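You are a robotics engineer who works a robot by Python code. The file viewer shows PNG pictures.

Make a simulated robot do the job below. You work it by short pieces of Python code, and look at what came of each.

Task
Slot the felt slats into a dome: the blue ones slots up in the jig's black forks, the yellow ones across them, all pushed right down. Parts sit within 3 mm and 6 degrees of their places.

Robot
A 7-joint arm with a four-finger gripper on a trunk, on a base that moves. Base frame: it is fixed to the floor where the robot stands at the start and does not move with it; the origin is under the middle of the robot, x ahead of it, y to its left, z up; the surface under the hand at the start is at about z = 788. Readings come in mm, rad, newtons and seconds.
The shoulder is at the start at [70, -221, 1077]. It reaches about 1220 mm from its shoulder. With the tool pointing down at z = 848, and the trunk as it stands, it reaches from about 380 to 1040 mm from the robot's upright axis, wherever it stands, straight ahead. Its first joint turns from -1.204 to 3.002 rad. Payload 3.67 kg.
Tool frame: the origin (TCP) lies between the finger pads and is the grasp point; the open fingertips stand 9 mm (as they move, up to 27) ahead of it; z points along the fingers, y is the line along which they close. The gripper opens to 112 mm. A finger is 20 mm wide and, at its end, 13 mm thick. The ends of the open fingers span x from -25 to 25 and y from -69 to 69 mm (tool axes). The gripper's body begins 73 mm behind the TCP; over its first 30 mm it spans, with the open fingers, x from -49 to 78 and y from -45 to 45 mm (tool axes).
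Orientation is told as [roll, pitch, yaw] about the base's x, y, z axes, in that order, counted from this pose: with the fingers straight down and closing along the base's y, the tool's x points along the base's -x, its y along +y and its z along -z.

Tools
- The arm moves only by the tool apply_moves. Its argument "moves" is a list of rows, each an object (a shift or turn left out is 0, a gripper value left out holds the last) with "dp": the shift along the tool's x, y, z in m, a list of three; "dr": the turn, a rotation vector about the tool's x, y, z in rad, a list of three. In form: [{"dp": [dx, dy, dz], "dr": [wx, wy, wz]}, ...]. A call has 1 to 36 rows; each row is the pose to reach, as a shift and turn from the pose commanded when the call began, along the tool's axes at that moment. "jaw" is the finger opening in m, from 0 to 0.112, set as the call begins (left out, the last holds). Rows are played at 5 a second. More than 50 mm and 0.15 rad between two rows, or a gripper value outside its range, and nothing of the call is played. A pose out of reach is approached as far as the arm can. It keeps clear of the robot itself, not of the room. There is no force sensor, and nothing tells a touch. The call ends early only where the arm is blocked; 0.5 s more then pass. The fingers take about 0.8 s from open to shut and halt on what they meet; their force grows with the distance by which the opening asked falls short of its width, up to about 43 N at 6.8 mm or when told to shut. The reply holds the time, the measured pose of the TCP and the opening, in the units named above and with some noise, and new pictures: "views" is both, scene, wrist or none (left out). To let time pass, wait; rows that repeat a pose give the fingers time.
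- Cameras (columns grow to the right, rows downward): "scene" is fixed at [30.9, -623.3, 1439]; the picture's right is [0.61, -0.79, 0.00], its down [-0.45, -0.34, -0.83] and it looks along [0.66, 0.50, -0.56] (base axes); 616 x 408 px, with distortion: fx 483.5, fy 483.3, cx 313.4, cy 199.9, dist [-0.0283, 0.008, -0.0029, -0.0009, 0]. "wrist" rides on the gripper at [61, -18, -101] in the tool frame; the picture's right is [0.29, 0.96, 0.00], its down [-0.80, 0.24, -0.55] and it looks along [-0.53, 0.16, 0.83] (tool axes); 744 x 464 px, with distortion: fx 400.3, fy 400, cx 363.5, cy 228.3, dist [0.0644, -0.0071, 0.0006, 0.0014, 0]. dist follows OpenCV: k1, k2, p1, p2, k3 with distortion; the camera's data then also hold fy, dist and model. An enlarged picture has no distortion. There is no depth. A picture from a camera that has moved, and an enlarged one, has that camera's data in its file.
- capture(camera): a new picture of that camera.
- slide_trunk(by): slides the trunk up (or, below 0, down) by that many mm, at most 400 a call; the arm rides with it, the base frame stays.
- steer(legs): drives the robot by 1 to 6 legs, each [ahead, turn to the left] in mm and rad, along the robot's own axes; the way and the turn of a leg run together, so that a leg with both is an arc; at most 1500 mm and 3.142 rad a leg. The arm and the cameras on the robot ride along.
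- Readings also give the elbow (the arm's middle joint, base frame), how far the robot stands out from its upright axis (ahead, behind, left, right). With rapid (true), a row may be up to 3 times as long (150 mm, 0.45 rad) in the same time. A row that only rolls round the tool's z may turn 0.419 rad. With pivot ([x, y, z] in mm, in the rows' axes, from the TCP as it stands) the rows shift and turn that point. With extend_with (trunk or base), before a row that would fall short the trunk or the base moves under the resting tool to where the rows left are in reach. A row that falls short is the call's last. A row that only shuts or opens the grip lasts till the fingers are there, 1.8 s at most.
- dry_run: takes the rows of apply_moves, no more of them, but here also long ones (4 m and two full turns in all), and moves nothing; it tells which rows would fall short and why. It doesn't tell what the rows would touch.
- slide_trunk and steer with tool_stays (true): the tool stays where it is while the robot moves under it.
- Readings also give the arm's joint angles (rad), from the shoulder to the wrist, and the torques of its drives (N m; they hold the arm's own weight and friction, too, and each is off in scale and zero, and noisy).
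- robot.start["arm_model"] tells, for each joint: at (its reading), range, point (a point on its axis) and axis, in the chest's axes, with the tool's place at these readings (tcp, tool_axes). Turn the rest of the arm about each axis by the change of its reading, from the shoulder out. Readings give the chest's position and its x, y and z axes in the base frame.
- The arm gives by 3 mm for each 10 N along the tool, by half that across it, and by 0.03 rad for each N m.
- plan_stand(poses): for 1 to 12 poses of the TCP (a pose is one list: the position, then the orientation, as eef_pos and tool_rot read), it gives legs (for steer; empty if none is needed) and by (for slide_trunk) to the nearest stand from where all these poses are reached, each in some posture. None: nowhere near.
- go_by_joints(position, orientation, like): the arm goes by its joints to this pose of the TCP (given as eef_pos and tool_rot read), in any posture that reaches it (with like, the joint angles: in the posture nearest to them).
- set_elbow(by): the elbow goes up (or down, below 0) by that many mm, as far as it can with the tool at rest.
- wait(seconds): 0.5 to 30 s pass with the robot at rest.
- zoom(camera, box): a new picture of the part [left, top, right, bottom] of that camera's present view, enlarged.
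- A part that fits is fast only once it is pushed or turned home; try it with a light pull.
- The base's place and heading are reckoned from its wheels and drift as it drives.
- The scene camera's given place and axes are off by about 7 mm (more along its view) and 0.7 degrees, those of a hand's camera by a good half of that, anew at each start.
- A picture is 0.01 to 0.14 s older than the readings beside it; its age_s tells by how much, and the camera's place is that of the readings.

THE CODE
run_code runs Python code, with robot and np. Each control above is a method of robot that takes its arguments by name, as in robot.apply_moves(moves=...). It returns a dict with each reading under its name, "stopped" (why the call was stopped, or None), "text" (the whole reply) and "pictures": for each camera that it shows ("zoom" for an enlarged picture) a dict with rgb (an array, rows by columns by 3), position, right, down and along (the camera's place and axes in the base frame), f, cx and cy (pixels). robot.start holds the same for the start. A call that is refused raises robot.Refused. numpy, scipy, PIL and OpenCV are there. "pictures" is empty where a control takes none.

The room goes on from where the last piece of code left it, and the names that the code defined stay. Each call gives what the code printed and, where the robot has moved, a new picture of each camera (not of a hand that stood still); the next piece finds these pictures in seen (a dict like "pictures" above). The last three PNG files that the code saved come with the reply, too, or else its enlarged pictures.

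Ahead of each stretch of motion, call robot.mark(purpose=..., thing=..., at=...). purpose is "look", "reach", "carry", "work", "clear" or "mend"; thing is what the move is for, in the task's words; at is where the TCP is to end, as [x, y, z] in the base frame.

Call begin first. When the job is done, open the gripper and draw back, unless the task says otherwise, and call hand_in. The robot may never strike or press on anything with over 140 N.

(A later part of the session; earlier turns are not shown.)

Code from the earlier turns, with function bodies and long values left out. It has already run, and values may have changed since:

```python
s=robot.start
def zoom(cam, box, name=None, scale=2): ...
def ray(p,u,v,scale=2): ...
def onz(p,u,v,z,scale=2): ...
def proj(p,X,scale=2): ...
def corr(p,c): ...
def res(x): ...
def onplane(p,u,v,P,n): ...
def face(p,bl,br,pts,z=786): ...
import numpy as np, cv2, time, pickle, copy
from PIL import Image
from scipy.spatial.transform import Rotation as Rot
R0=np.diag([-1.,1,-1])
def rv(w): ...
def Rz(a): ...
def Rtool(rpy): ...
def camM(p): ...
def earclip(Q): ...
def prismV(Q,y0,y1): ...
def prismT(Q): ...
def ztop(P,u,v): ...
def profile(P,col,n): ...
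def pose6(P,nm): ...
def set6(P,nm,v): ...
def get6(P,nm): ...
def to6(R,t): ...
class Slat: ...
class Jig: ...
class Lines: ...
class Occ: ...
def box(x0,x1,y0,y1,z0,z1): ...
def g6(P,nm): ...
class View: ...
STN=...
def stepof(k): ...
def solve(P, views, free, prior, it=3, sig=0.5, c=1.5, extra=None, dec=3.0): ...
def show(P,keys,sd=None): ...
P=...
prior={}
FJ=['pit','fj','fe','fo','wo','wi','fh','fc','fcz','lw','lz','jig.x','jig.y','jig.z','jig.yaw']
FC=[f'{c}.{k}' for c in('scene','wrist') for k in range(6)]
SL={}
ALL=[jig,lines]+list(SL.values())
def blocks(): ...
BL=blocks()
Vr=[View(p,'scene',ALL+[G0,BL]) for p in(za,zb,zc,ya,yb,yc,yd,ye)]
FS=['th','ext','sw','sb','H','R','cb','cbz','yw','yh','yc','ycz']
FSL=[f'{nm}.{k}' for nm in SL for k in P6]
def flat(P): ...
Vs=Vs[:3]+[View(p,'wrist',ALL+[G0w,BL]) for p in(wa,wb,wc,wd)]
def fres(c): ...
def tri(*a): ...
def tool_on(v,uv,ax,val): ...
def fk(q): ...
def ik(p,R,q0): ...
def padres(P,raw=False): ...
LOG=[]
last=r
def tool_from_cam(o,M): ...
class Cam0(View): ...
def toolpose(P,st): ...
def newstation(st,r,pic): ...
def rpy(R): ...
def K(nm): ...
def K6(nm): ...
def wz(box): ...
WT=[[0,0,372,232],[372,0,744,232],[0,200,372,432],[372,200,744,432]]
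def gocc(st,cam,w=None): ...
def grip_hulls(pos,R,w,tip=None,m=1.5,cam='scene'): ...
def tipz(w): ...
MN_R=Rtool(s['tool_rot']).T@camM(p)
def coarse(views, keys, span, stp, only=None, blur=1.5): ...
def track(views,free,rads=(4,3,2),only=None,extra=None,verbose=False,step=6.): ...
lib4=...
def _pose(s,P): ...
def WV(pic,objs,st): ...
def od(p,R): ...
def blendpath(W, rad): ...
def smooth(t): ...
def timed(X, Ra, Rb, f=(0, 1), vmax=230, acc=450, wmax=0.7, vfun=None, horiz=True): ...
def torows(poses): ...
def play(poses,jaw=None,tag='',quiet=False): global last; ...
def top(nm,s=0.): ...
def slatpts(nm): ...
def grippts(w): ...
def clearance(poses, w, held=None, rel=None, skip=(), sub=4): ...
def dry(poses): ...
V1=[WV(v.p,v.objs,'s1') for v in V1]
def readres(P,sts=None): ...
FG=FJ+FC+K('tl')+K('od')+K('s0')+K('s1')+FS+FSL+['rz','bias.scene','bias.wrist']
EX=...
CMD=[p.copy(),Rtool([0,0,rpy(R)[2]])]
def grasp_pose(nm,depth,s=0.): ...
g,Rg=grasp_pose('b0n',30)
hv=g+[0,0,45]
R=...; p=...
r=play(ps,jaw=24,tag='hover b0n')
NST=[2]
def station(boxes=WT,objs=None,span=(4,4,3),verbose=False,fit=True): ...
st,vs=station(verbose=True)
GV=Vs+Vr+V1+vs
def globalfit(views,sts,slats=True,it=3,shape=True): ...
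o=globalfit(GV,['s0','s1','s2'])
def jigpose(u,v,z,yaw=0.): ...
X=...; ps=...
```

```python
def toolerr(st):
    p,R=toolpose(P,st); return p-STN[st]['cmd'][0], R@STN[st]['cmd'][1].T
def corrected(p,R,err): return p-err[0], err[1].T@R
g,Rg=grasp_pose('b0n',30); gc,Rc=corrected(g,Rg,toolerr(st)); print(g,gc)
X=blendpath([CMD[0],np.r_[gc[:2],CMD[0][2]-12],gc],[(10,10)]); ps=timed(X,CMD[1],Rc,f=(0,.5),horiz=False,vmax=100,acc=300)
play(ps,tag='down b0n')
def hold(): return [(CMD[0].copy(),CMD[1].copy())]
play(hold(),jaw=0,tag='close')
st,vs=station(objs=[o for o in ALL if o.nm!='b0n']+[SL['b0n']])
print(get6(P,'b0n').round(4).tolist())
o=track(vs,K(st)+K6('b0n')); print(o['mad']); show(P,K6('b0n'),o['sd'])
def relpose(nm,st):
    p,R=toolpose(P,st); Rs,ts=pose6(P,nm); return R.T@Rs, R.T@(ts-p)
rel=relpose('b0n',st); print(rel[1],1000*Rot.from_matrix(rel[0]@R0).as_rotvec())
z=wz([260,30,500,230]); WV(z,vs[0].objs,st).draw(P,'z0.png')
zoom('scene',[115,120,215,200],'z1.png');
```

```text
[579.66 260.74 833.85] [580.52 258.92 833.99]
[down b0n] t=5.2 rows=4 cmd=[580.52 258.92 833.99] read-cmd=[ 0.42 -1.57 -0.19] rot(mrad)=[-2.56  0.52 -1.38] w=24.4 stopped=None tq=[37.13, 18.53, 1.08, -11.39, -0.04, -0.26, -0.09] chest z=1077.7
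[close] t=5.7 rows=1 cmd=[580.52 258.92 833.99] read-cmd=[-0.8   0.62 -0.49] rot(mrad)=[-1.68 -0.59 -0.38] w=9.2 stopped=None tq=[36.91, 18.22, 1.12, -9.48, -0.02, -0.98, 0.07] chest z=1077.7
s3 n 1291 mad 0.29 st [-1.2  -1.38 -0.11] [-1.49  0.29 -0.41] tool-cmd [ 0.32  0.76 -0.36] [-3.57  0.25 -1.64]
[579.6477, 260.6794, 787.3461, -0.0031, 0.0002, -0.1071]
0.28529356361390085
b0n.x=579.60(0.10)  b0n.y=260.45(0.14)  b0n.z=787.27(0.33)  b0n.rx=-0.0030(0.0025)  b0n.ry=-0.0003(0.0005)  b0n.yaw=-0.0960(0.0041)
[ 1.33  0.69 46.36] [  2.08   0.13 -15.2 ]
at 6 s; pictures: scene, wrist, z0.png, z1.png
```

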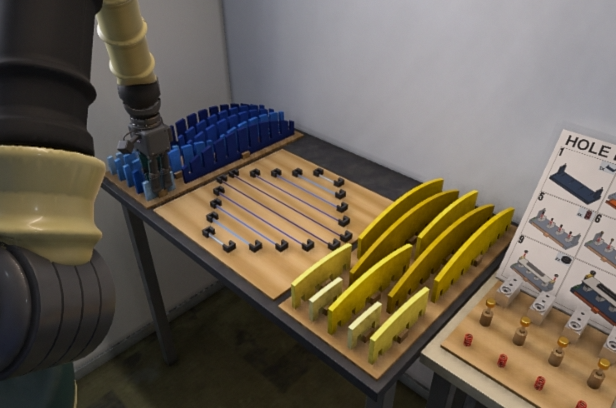

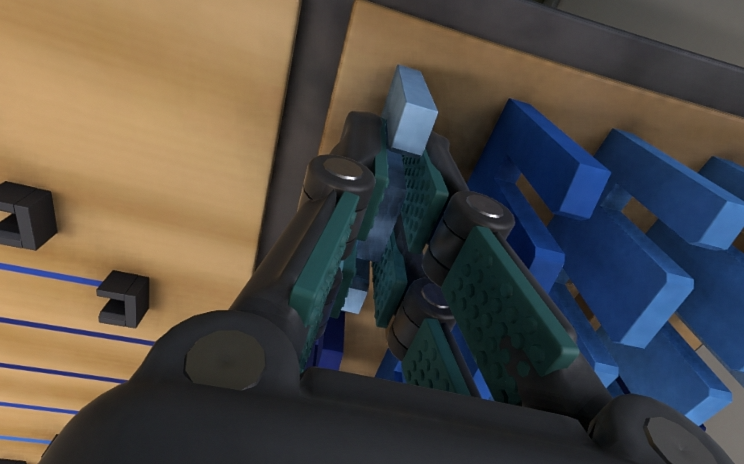

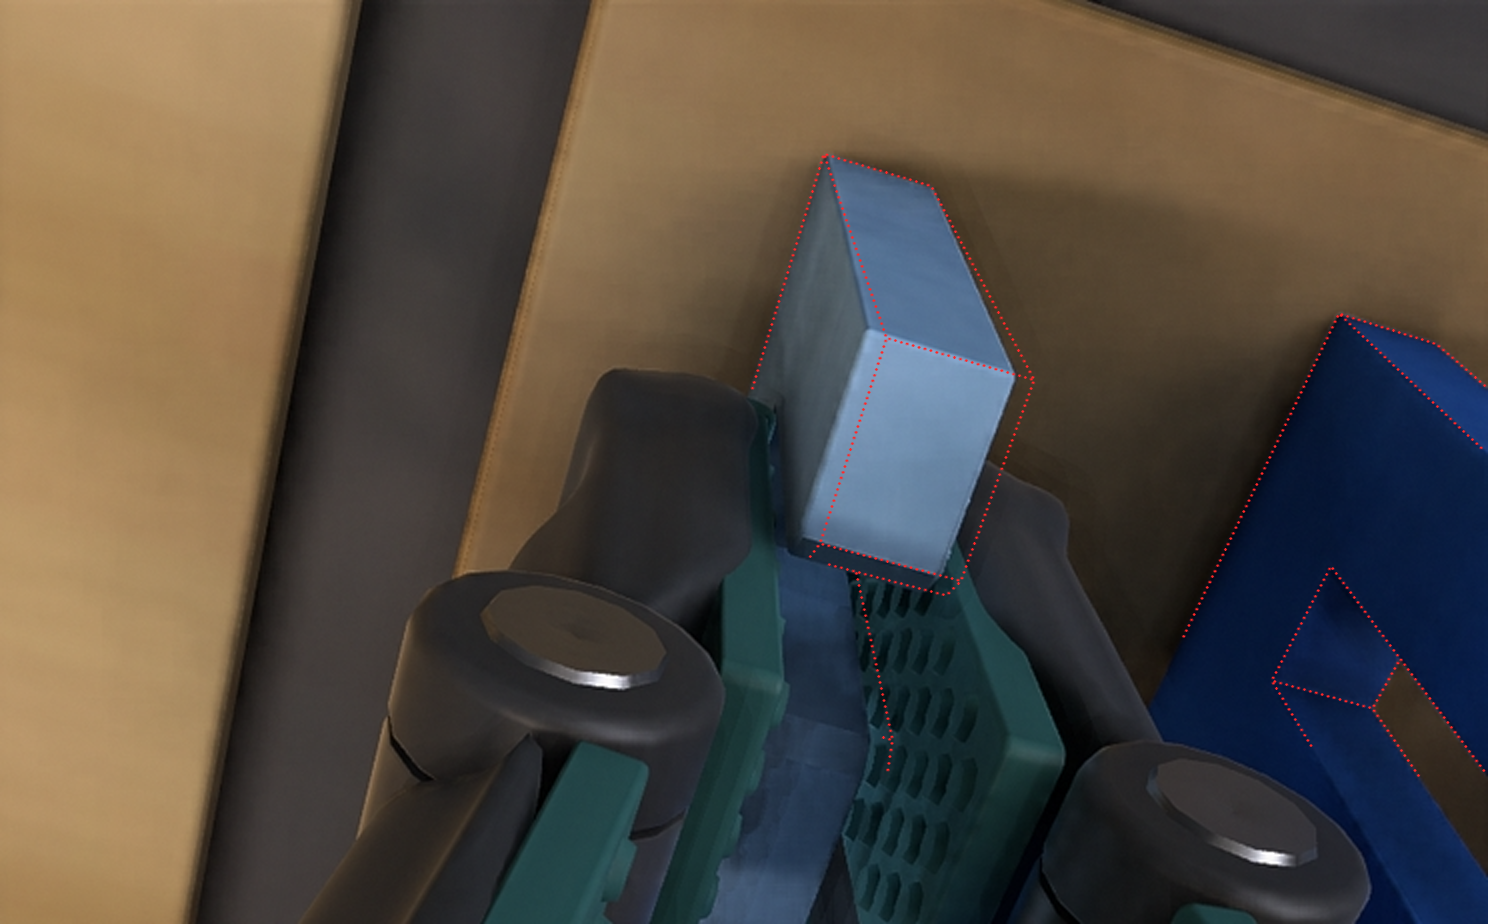

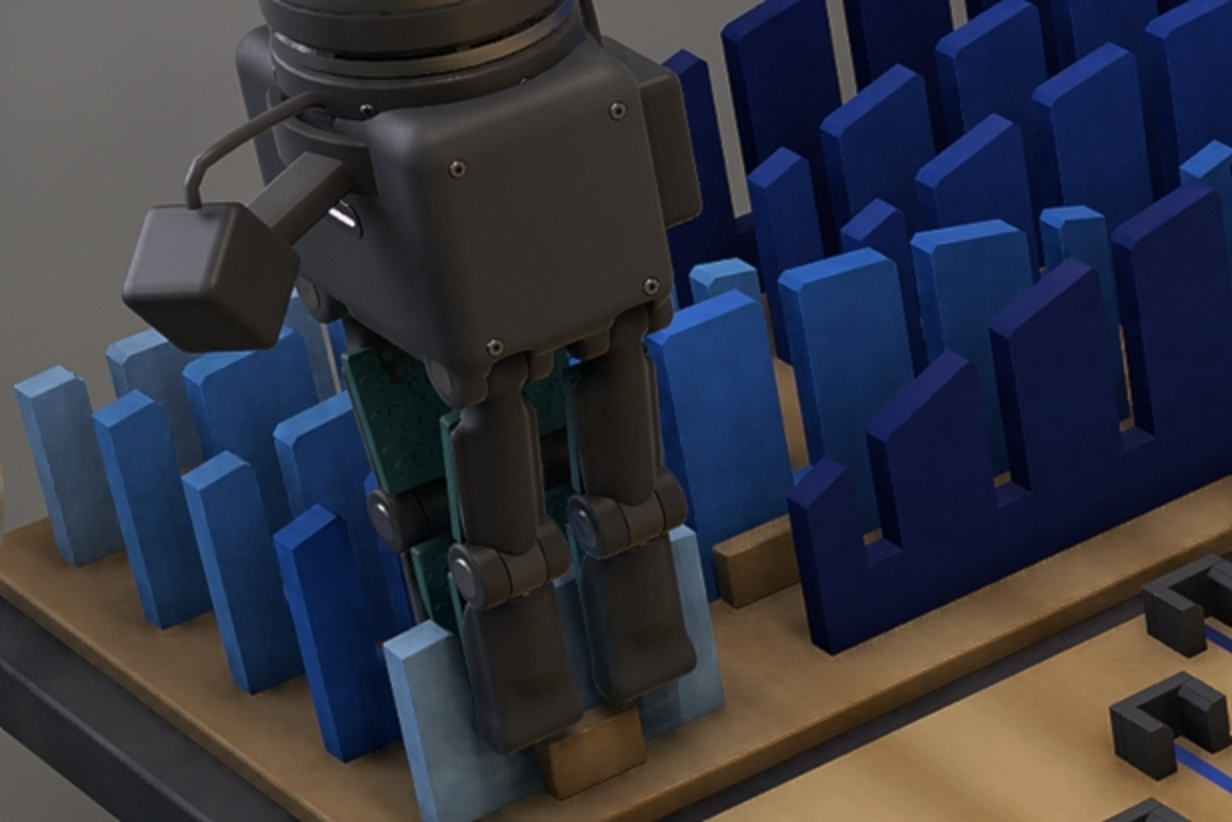

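```python
def tool_on(v,uv,ax,val,st,scale=2):
    p0,Rt=toolpose(P,st); o,d=v.ray(P,*uv,scale); o=Rt.T@(o-p0); d=Rt.T@d; return o+d*(val-o[ax])/d[ax]
vz=WV(z,vs[0].objs,st)
for nm,uv,x in [('knL',(575,633),26.5),('knR',(1233,808),26.5),('padtopL',(778,683),24.7),('padtopR',(1008,748),24.7),('tipL',(772,404),24.7)]: print(nm,tool_on(vz,uv,0,x,st))
v2=STN['s2']['views']
for nm,v,uv,x in [('knL',v2[0],(1216,621),26.5),('knR',v2[1],(595,840),26.5),('padtopL',v2[0],(1408,668),24.7),('padtopR',v2[1],(403,787),24.7),('tipL',v2[0],(1432,440),24.7),('tipR',v2[1],(278,526),24.7)]: print('open24',nm,tool_on(v,uv,0,x,'s2'))
prior['b0n.rx']=(0,.05); prior['b0n.ry']=(0,.01)
P['b0n.rx']+=0.022
o=track([vz],K6('b0n'),only=['b0n'],rads=(8,6,3,2)); print(o['mad']); show(P,K6('b0n'),o['sd'])
rel=relpose('b0n',st); print(rel[1],1000*Rot.from_matrix(rel[0]@R0).as_rotvec())
vz.draw(P,'z0.png');
zoom('wrist',[290,130,500,340],'z1.png');
```

```text
knL [ 26.5  -17.83 -22.72]
knR [ 26.5   17.52 -22.58]
padtopL [ 24.7   -6.54 -18.26]
padtopR [ 24.7    6.33 -18.67]
tipL [24.7  -4.55 28.88]
open24 knL [ 26.5  -25.81 -21.9 ]
open24 knR [ 26.5   25.26 -21.82]
open24 padtopL [ 24.7  -14.13 -17.3 ]
open24 padtopR [ 24.7   14.27 -17.63]
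open24 tipL [ 24.7  -12.62  28.62]
open24 tipR [24.7  13.02 27.9 ]
0.5042530689811148
b0n.x=579.43(0.06)  b0n.y=259.94(0.08)  b0n.z=788.44(0.23)  b0n.rx=0.0259(0.0011)  b0n.ry=-0.0051(0.0011)  b0n.yaw=-0.1111(0.0024)
[ 1.44  0.16 45.19] [-26.81  -4.68  -0.15]
at 6 s; pictures: z0.png, z1.png
```

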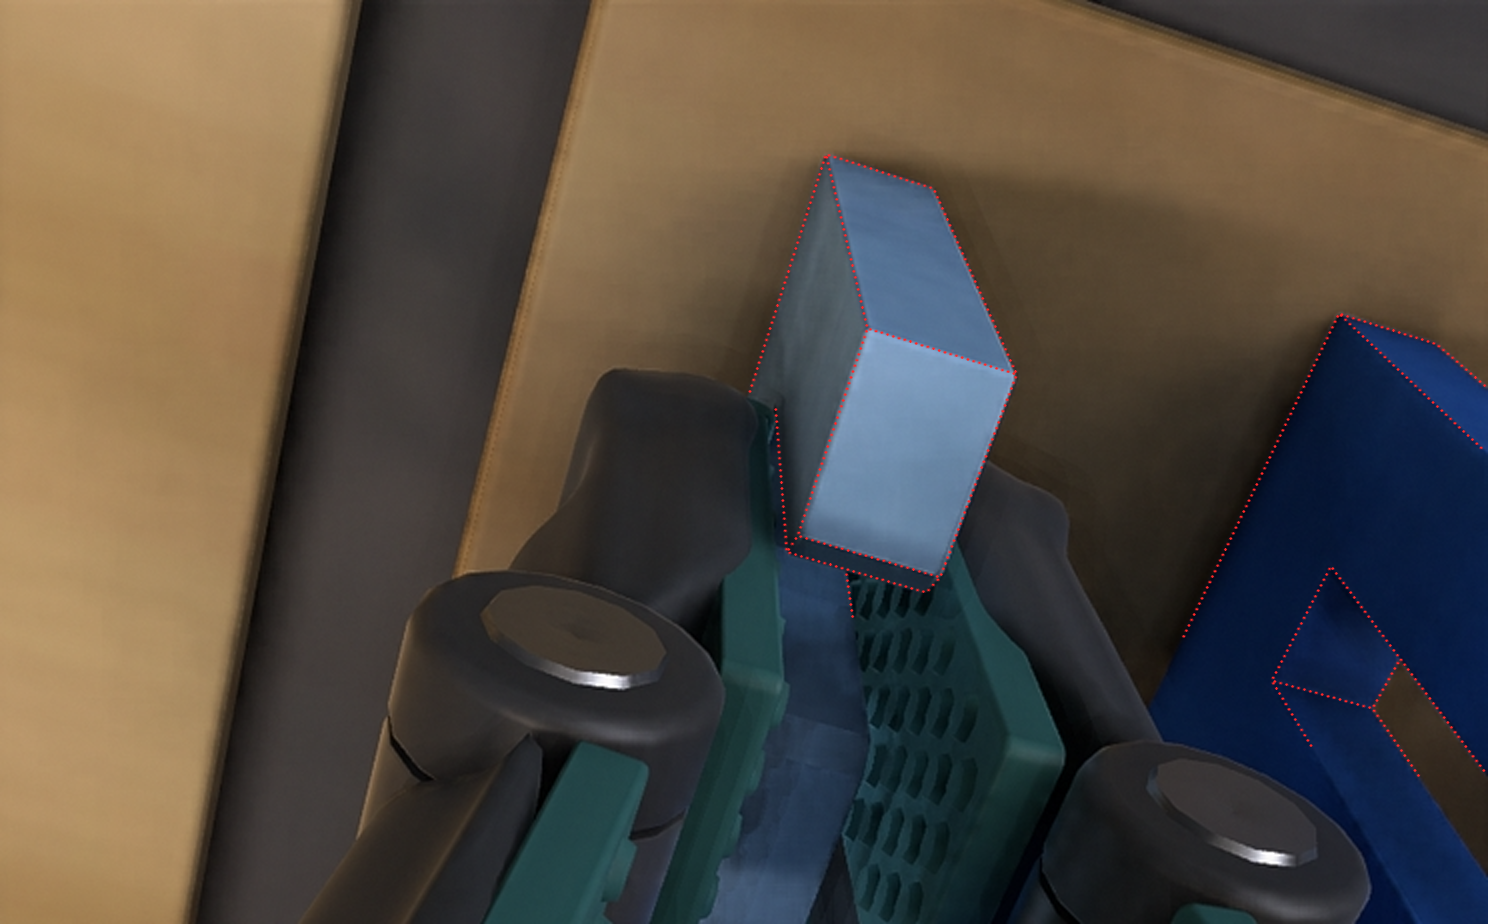

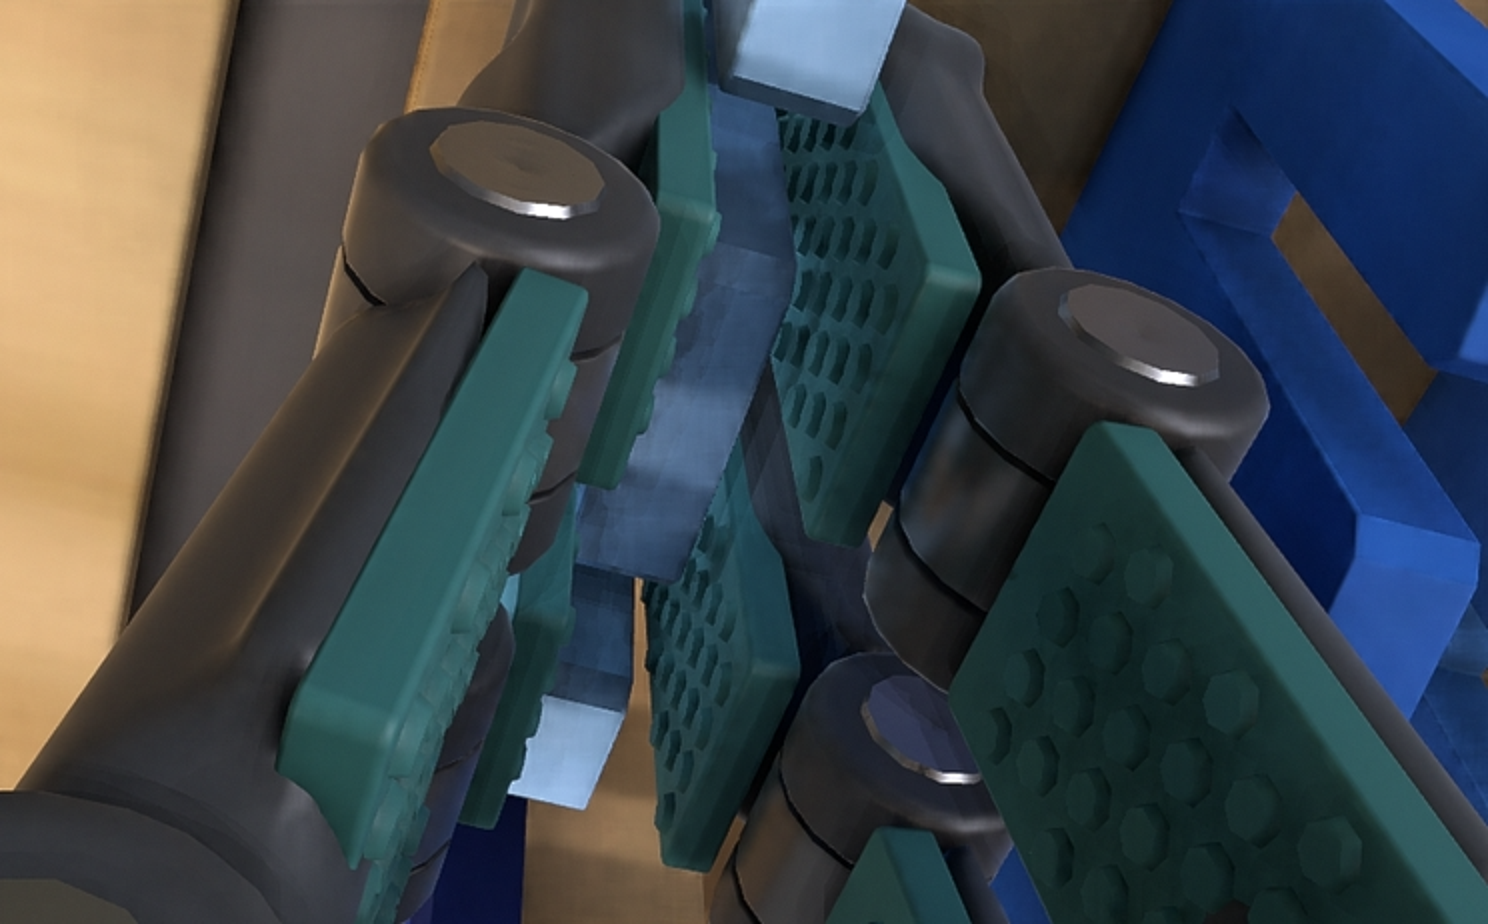

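```python
def blue_target(i,z=0.): 
    p,R=jigpose((i-4.5)*P['pit'],0,z,-np.pi/2); return p,R
def yellow_target(j,z=0.):
    p,R=jigpose(0,(j-4.5)*P['pit'],z,0.); return p,R
def tool_for(ps_,Rs,rel):
    R=Rs@rel[0].T; return ps_-R@rel[1],R
def plan_carry(nm,rel,pt,Rt,need=14,hmin=45,f=(0.08,.92)):
    z0=CMD[0][2]
    for h in range(hmin,200,6):
        zc=max(z0+h,pt[2]+30)
        X=blendpath([CMD[0],np.r_[CMD[0][:2],zc],np.r_[pt[:2],zc],pt],[(min(32,zc-z0-22),70),(70,min(40,zc-pt[2]-8))])
        vf=lambda x:(45+5*(x[2]-z0) if np.linalg.norm(x[:2]-CMD[0][:2])<3 else 999)
        ps=timed(X,CMD[1],Rt,f=f,vfun=vf); c=clearance(ps,9,nm,rel)
        bad=[d for (p,R),(d,_) in zip(ps,c) if np.linalg.norm(p[:2]-CMD[0][:2])>3 and np.linalg.norm(p[:2]-pt[:2])>3]
        if min(bad)>=need: break
    print('lift',h,'rows',len(ps),'clear',[int(d) for d,_ in c])
    return ps
err=toolerr(st)
relp=(R0.copy(),rel[1].copy())
pt,Rt=corrected(*tool_for(*blue_target(9,20),relp),(err[0]*0,np.eye(3)))
ps=plan_carry('b0n',relp,pt,Rt); print(dry(ps))
robot.mark(purpose='carry',thing='blue slat (shortest) to its forks',at=(pt-[0,0,20]).round(1).tolist())
r=play(ps,tag='carry b0n'); print(r['text'])
```

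```text
lift 57 rows 17 clear [12, 20, 15, 30, 46, 55, 64, 75, 87, 99, 111, 119, 132, 152, 172, 178, 175]
every row is in reach
[carry b0n] t=9.7 rows=17 cmd=[880.06 -22.15 852.62] read-cmd=[-0.17 -1.13 -1.92] rot(mrad)=[ 1.99 -0.21  2.  ] w=9.2 stopped=None tq=[50.47, 2.69, -3.57, -13.59, 0.14, -0.34, 0.06] chest z=1077.4
t: 9.7
eef_pos: [879.5, -30.8, 850.7]
tool_rot: [0.0, 0.002, -1.684]
grip_width: 9.2
joint angles: [2.288, -0.068, -0.148, 1.532, 0.225, -0.775, 1.738]
joint torques: [50.47, 2.69, -3.57, -13.59, 0.14, -0.34, 0.06]
elbow: [515.1, -59.2, 1393.6]
joints allow a turn about the tool's z of: [1.571, -5.585]
trunk travel left (down, up): [-525.0, 315.0]
robot x, y, heading: [2.8, 1.0, 0.26]
stands out: [904.0, 280.0, 300.0, 313.0]
chest position: [0.7, 0.1, 1077.4]
chest axes: [[0.9659, 0.2589, -0.0002], [-0.2589, 0.9659, 0.0001], [0.0003, -0.0001, 1.0]]
at 10 s; pictures: scene, wrist
```

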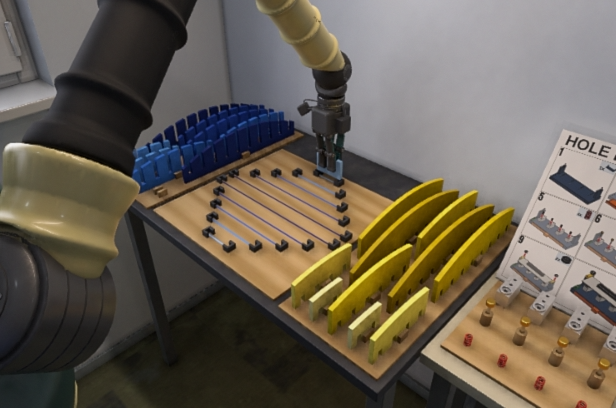

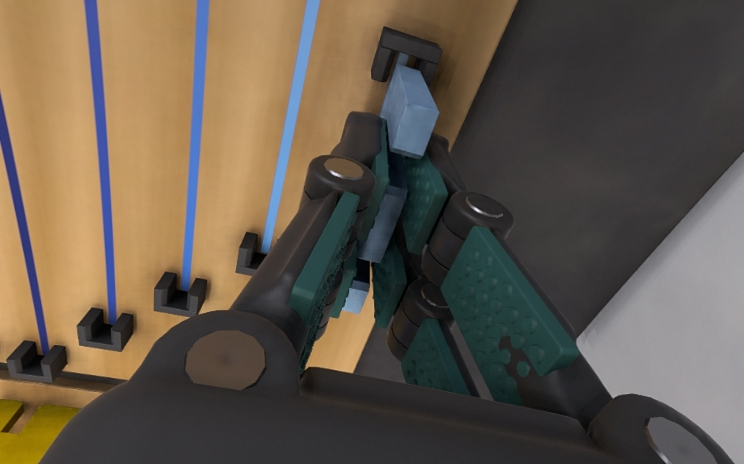

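```python
lib5=r'''
def tipz(w): return -78+np.sqrt(54.5**2-(w/2+13.5-28.5)**2)+52.0
def grip_hulls(pos,R,w,tip=None,m=0.7,cam='scene'):
    if tip is None: tip=tipz(w)
    if cam=='scene': m=1.5
    H=[box(-49-m,33+m,-45-m,45+m,-260,-73+m),box(30,90,-45,10,-150,-80)] if cam=='scene' else [box(-49,28,-45,45,-100,-79.5)]
    for sy in(-1,1):
        for sx in(-1,1):
            xs=(sx*(5-m),sx*(25+m))
            H.append(np.array([(x,sy*y,z) for x in xs for y,z in((w/2+.1,tip+m),(w/2+13+m,tip+m),(w/2+15+m,tip-12),(w/2+20,tip-47),(w/2+1.0,tip-47))]))
        a=np.linspace(0,2*np.pi,12,endpoint=False)
        H.append(np.array([(x,sy*(w/2+13.3+10.3*np.cos(t)),tip-50.7+10.3*np.sin(t)) for x in(-27,27) for t in a]))
        H.append(np.array([(x,sy*y,z) for x in(-25-m,25+m) for y,z in((w/2+3,tip-56),(w/2+23,tip-52),(40,-78),(14,-74))]))
        H.append(np.array([(x,sy*(28.5+10*np.cos(t)),-78+10*np.sin(t)) for x in(-31,31) for t in a]))
    return [h@R.T+pos for h in H]
SC0=View(s['pictures']['scene'],'scene',[])
def szoom(X,half=51):
    u,v=SC0.proj(P,X)[0]; u=int(round(np.clip(u,half,616-half))); hv=int(half*408/616); v=int(round(np.clip(v,hv,408-hv)))
    return zoom('scene',[u-half,v-hv,u+half,v+hv])
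def setpose(nm,R,t): set6(P,nm,to6(R,t))
def slat_scene_views(nm,st):
    R,t=pose6(P,nm); L=SL[nm].n/2*P['pit']; ss=[0] if SL[nm].n<=4 else ([-L*.5,L*.5] if SL[nm].n<=8 else [-L*.7,0,L*.7])
    return [View(szoom(t+R@[a,0,top(nm,a)/2-5]),'scene',ALL+[gocc(st,'scene'),BL]) for a in ss]
def injig(nm,target):
    pt,Rt=target; R,t=pose6(P,nm); d=Rt.T@(t-pt); w=Rot.from_matrix(Rt.T@R).as_rotvec(); L=SL[nm].n/2*P['pit']
    ends=[Rt.T@(t+R@[a,0,0]-pt) for a in(-L,L)]
    print(f'{nm}: along {d[0]:.2f} across {d[1]:.2f} up {d[2]:.2f} | lean {1000*w[0]:.1f} pitch {1000*w[1]:.1f} yaw {1000*w[2]:.1f} mrad | ends across {ends[0][1]:.2f},{ends[1][1]:.2f} up {ends[0][2]:.2f},{ends[1][2]:.2f}')
    return d,w
def nofit(nm):
    o=copy.copy(SL[nm]); o.fit=False; return o
WH=[[0,0,372,232],[0,200,372,432],[400,0,744,214],[400,190,744,404]]
WS=[[270,10,520,166],[250,140,500,296]]
def measure_held(nm,rel,target,span=(2,2,1.5)):
    st=f's{NST[0]}'; NST[0]+=1
    pics=[wz(b) for b in WH+WS]; newstation(st,last,pics[0])
    p,R=toolpose(P,st); setpose(nm,R@rel[0],p+R@rel[1])
    others=[o.nm for o in ALL if o.nm!=nm]
    vs=[WV(q,ALL+[gocc(st,'wrist'),BL],st) for q in pics]; STN[st]['views']=vs
    coarse(vs[:4],K(st)[:3],(4,4,3),(.5,.5,1),only=others)
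    for rads in((4,),(3,2)):
        p,R=toolpose(P,st); setpose(nm,R@rel[0],p+R@rel[1])
        for v in vs: v.objs=ALL+[gocc(st,'wrist'),BL]
        o=track(vs,K(st),only=others,rads=rads)
    p,R=toolpose(P,st); setpose(nm,R@rel[0],p+R@rel[1])
    print(st,'n',o['n'],'mad',round(o['mad'],2),'st',g6(P,st)[:3],1000*g6(P,st)[3:],'tool-cmd',p-CMD[0],1000*Rot.from_matrix(R@CMD[1].T).as_rotvec())
    sv=slat_scene_views(nm,st)
    for k,sd in zip(K6(nm),(2,2,1.,.03,.01,.01)): prior[k]=(P[k],sd)
    coarse(vs[4:]+sv,[nm+'.x',nm+'.y',nm+'.rx'],(2,2,.04),(.33,.33,.008),only=[nm],blur=2)
    o=track(vs[4:]+sv,K6(nm),only=[nm],rads=(4.5,3,2)); print('slat n',[sum(len(x[1]) for x in v.obs) for v in vs[4:]+sv],'mad',round(o['mad'],2),'sd',np.array([o['sd'][k] for k in K6(nm)])*[1,1,1,1e3,1e3,1e3])
    rel=relpose(nm,st); print('in hand',rel[1],1000*Rot.from_matrix(rel[0]@R0).as_rotvec())
    injig(nm,target)
    return st,vs,sv,rel
def sheet(views,name='z0.png',cols=2,scale=1.25):
    ims=[cv2.resize(v.draw(P,scale=2),(int(744*scale),int(480*scale)),interpolation=cv2.INTER_AREA) for v in views]
    while len(ims)%cols: ims.append(np.zeros_like(ims[0]))
    Image.fromarray(np.vstack([np.hstack(ims[i:i+cols]) for i in range(0,len(ims),cols)])).save(name)
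'''
open('lib5.py','w').write(lib5); exec(lib5)
t0=time.time()
st,vs,sv,rel=measure_held('b0n',rel,blue_target(9)); print(time.time()-t0)
vs[4].draw(P,'z0.png'); sv[0].draw(P,'z1.png');
```

```text
s4 n 1291 mad 0.59 st [-1.84 -0.42 -0.1 ] [-2.    3.43 -2.12] tool-cmd [ 0.56 -2.71 -1.84] [0.15 1.46 0.47]
slat n [169, 131, 71] mad 0.62 sd [0.04 0.03 0.06 0.74 0.58 0.55]
in hand [ 1.46 -0.2  45.21] [-12.19  -4.48  -0.64]
b0n: along 2.62 across 0.42 up 18.15 | lean 10.7 pitch -4.5 yaw 1.1 mrad | ends across 0.38,0.46 up 17.98,18.32
10.924005031585693
at 10 s; pictures: z0.png, z1.png
```

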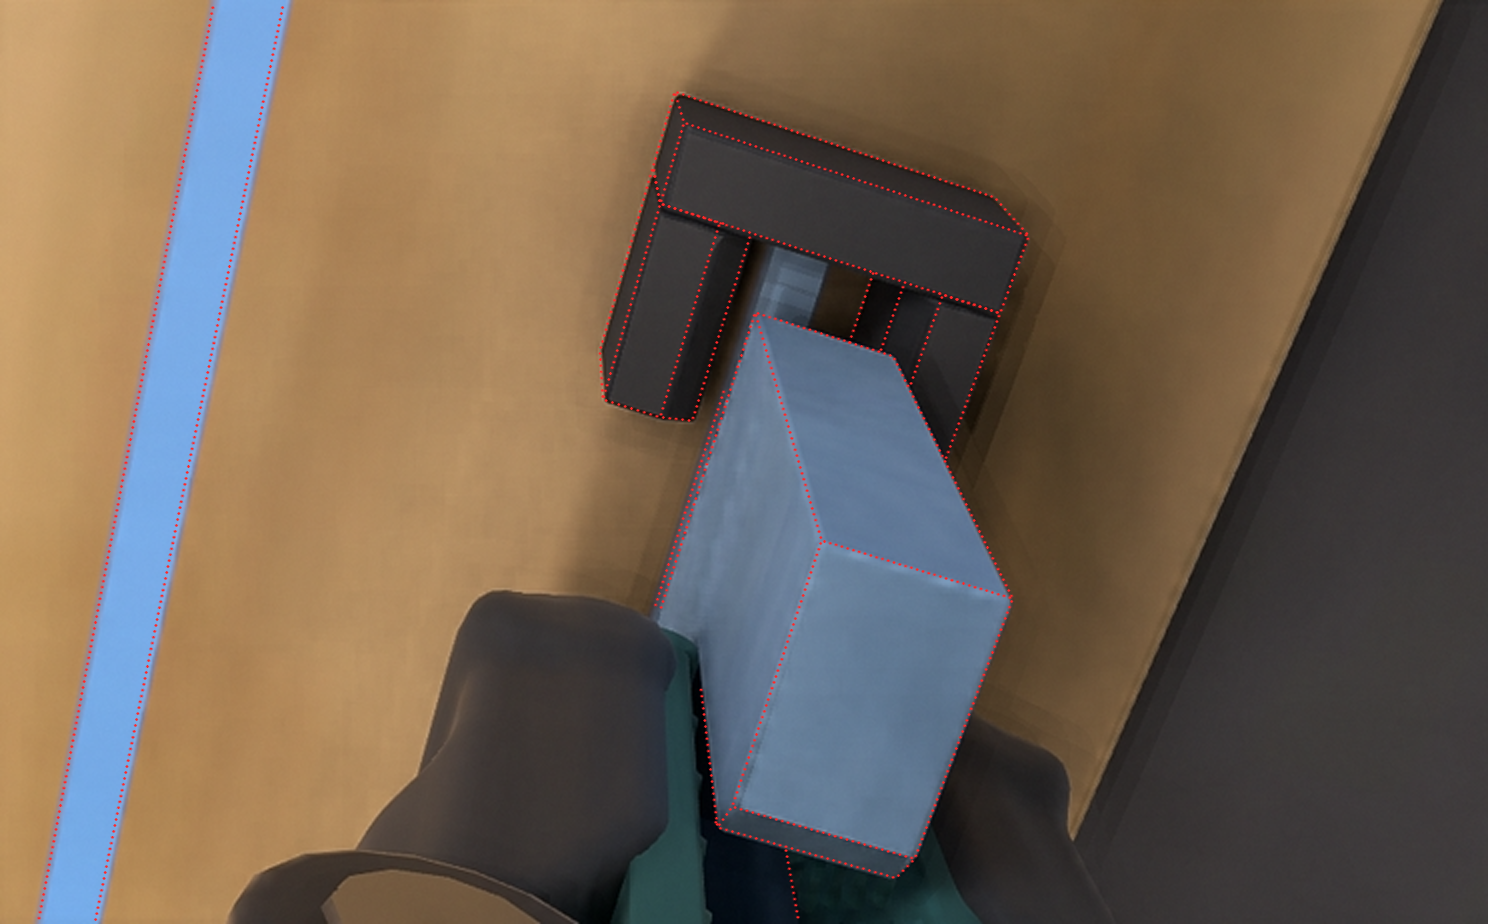

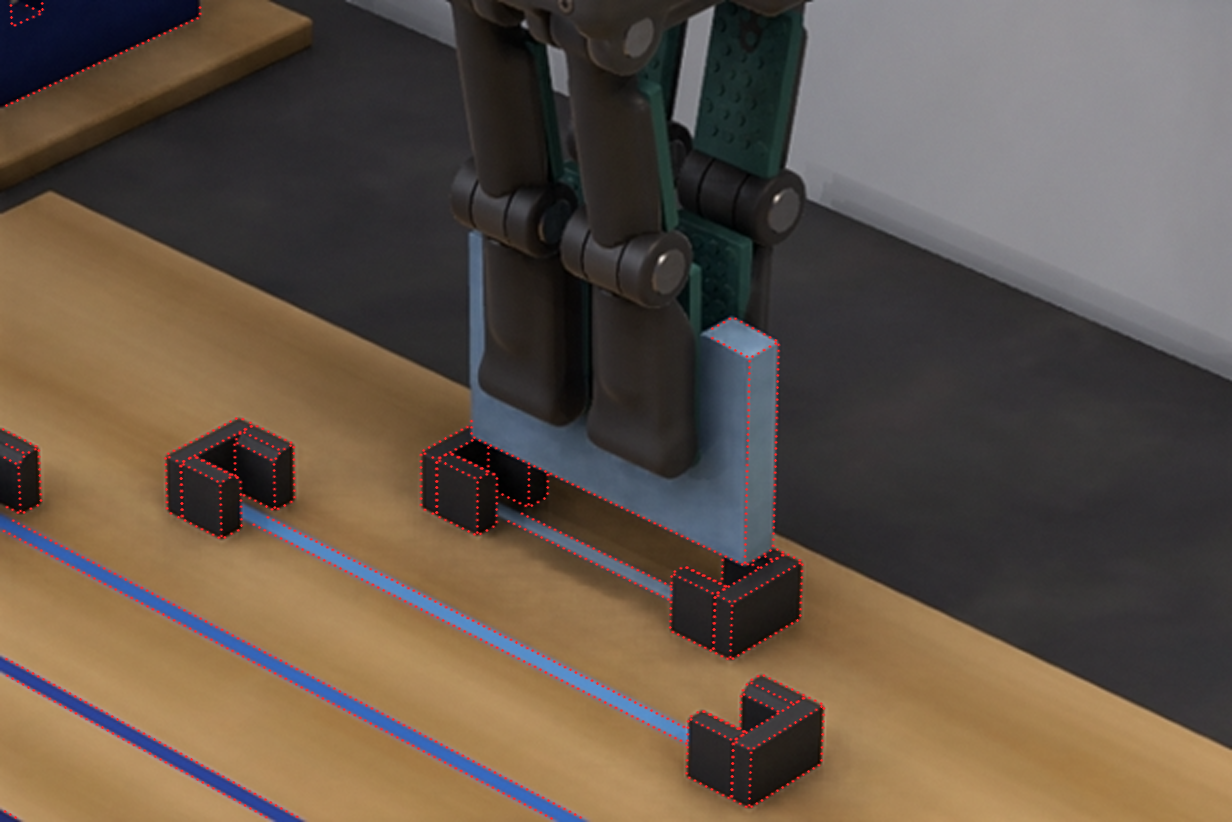

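```python
def align_cmd(nm,target,lean=0.5,pitch=1.):
    # commanded pose that brings the held slat's bottom middle onto target
    pt,Rt=target; R,t=pose6(P,nm); w=Rot.from_matrix(Rt.T@R).as_rotvec()*[lean,pitch,1]; Q=Rt@rv(-w)@Rt.T
    return pt+Q@(CMD[0]-t), Q@CMD[1]
pc,Rc=align_cmd('b0n',blue_target(9,0),lean=0.5)
up=np.array([0,0,1.])
ps=[(pc+up*z,Rc) for z in(17.8,16.5,13.5,11)]
play(ps,tag='enter b0n')
st,vs,sv,rel=measure_held('b0n',rel,blue_target(9))
vs[4].draw(P,'z0.png'); sv[0].draw(P,'z1.png');
```

```text
[enter b0n] t=10.9 rows=4 cmd=[880.16 -19.73 845.48] read-cmd=[-0.38 -1.34  1.42] rot(mrad)=[ 7.54 -0.17  3.13] w=9.2 stopped=None tq=[47.35, 4.56, -3.88, -12.82, -0.03, -0.09, 0.24] chest z=1077.5
s5 n 1141 mad 0.57 st [-1.2  -0.42  0.32] [-0.1   2.42 -1.89] tool-cmd [ 1.32 -1.74  0.79] [5.67 2.81 1.39]
slat n [190, 130, 71] mad 0.56 sd [0.03 0.03 0.07 0.49 0.58 0.56]
in hand [ 1.45 -0.13 45.15] [-13.59  -5.02  -0.55]
b0n: along -1.27 across 0.65 up 13.71 | lean 4.8 pitch 4.8 yaw 0.8 mrad | ends across 0.62,0.68 up 13.89,13.53
at 11 s; pictures: scene, wrist, z0.png, z1.png
```

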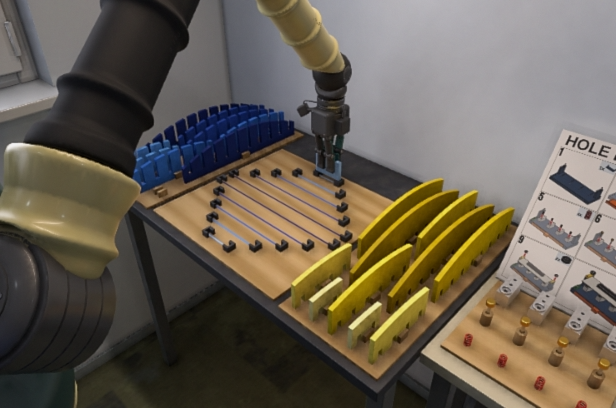

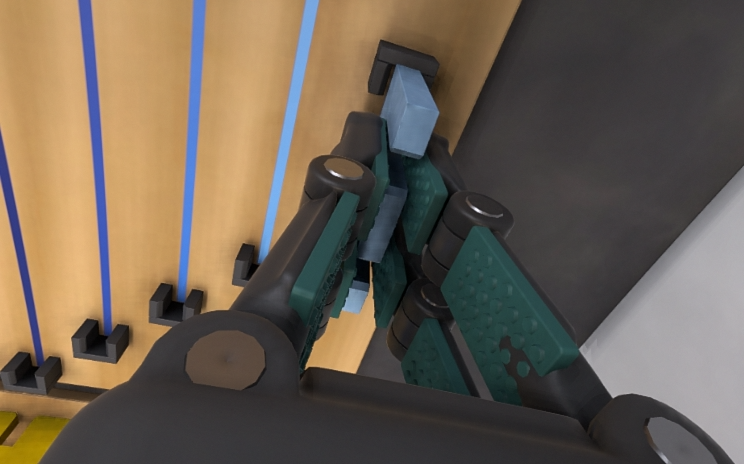

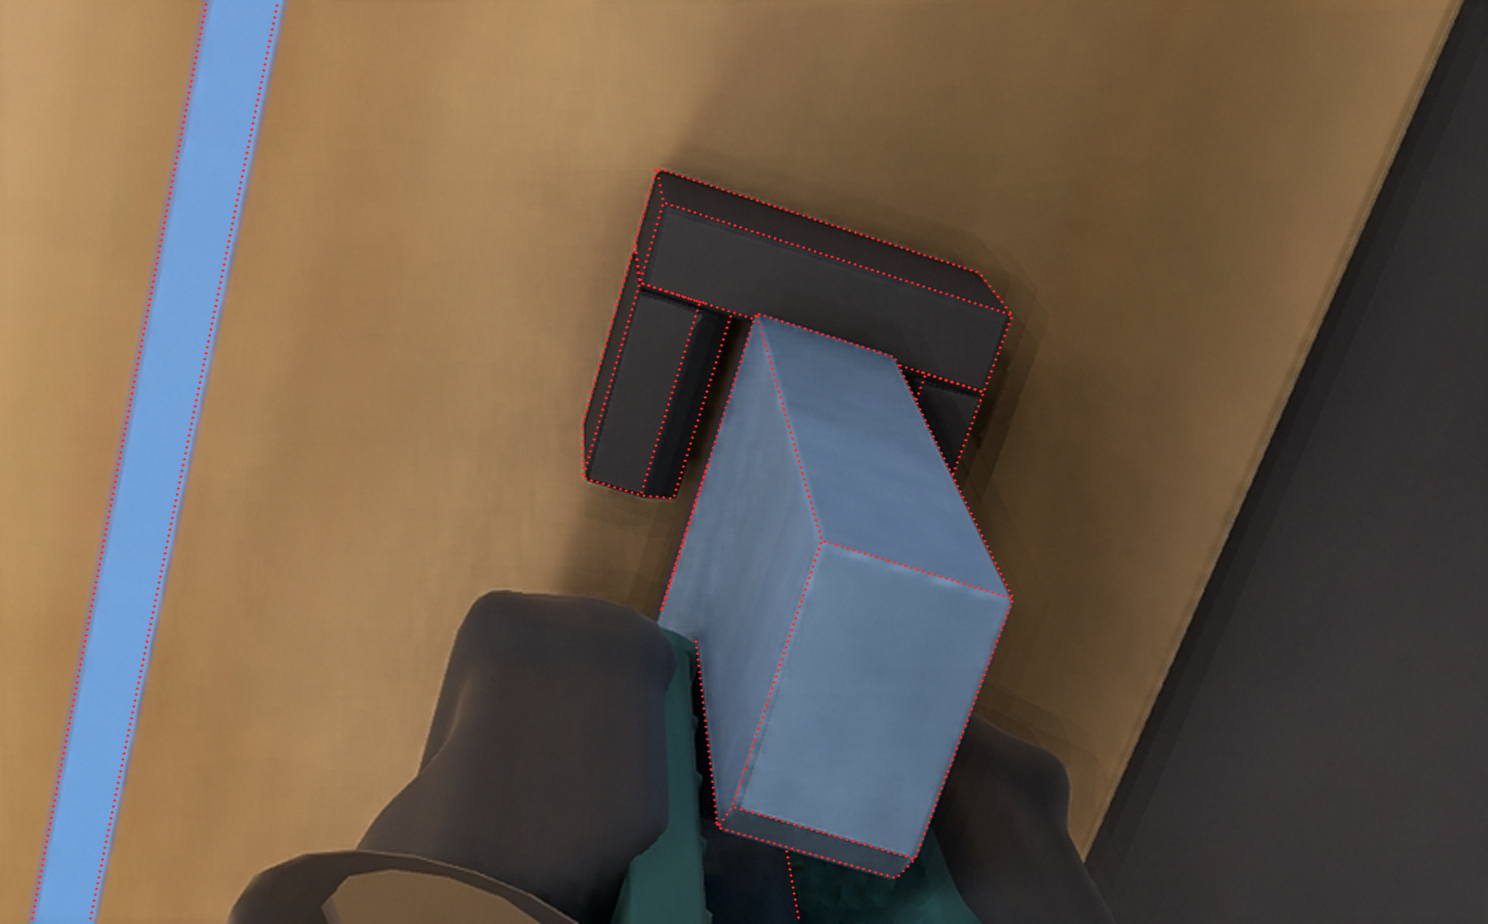

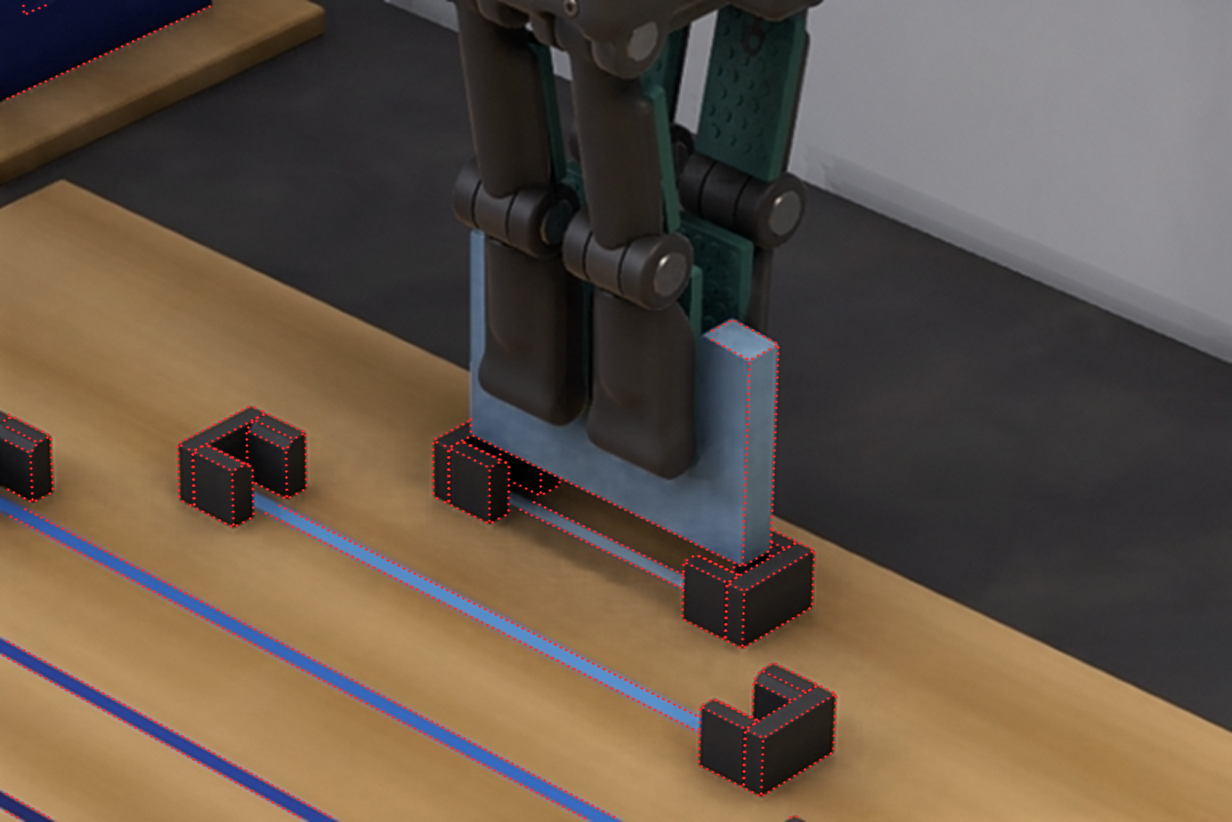

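```python
def slat_rows(pc,Rc,target,rows):
    # pc,Rc: commanded pose for slat at target; rows: (along,across,up,pitch) of the slat's bottom middle
    pt,Rt=target; out=[]
    for a,b,z,ph in rows:
        Q=Rt@rv([0,ph,0])@Rt.T; out.append((pt+Rt@[a,b,z]+Q@(pc-pt),Q@Rc))
    return out
robot.mark(purpose='work',thing='press blue slat into its forks',at=pc.round(1).tolist())
ps=slat_rows(pc,Rc,blue_target(9),[(0.2,-.2,12.6,.04),(1.0,-.3,12.6,.05),(1.3,-.3,11.5,.04),(1.2,-.3,8,.015),(0.9,-.3,3,0),(0.8,-.3,0,0),(0.8,-.3,-1.5,0)])
play(ps,tag='seat b0n')
st,vs,sv,rel=measure_held('b0n',rel,blue_target(9))
vs[4].draw(P,'z0.png'); sv[0].draw(P,'z1.png');
```

```text
[seat b0n] t=12.5 rows=7 cmd=[879.77 -20.5  832.98] read-cmd=[ 0.21 -1.08  0.32] rot(mrad)=[-1.62 -1.19 -2.88] w=9.2 stopped=None tq=[47.26, 1.92, -2.37, -12.44, 0.38, -0.48, -0.01] chest z=1077.5
s6 n 1078 mad 0.61 st [-0.82 -0.93 -0.85] [ 2.    6.22 -2.02] tool-cmd [ 1.24 -1.78 -0.58] [ 1.41  5.63 -2.73]
slat n [150, 136, 44] mad 0.66 sd [0.05 0.08 0.08 0.98 1.37 0.66]
in hand [ 1.39 -0.1  45.2 ] [-13.71  -5.81  -0.57]
b0n: along -0.16 across 0.21 up -0.22 | lean 2.6 pitch -0.6 yaw -3.3 mrad | ends across 0.33,0.08 up -0.24,-0.19
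at 13 s; pictures: scene, wrist, z0.png, z1.png
```

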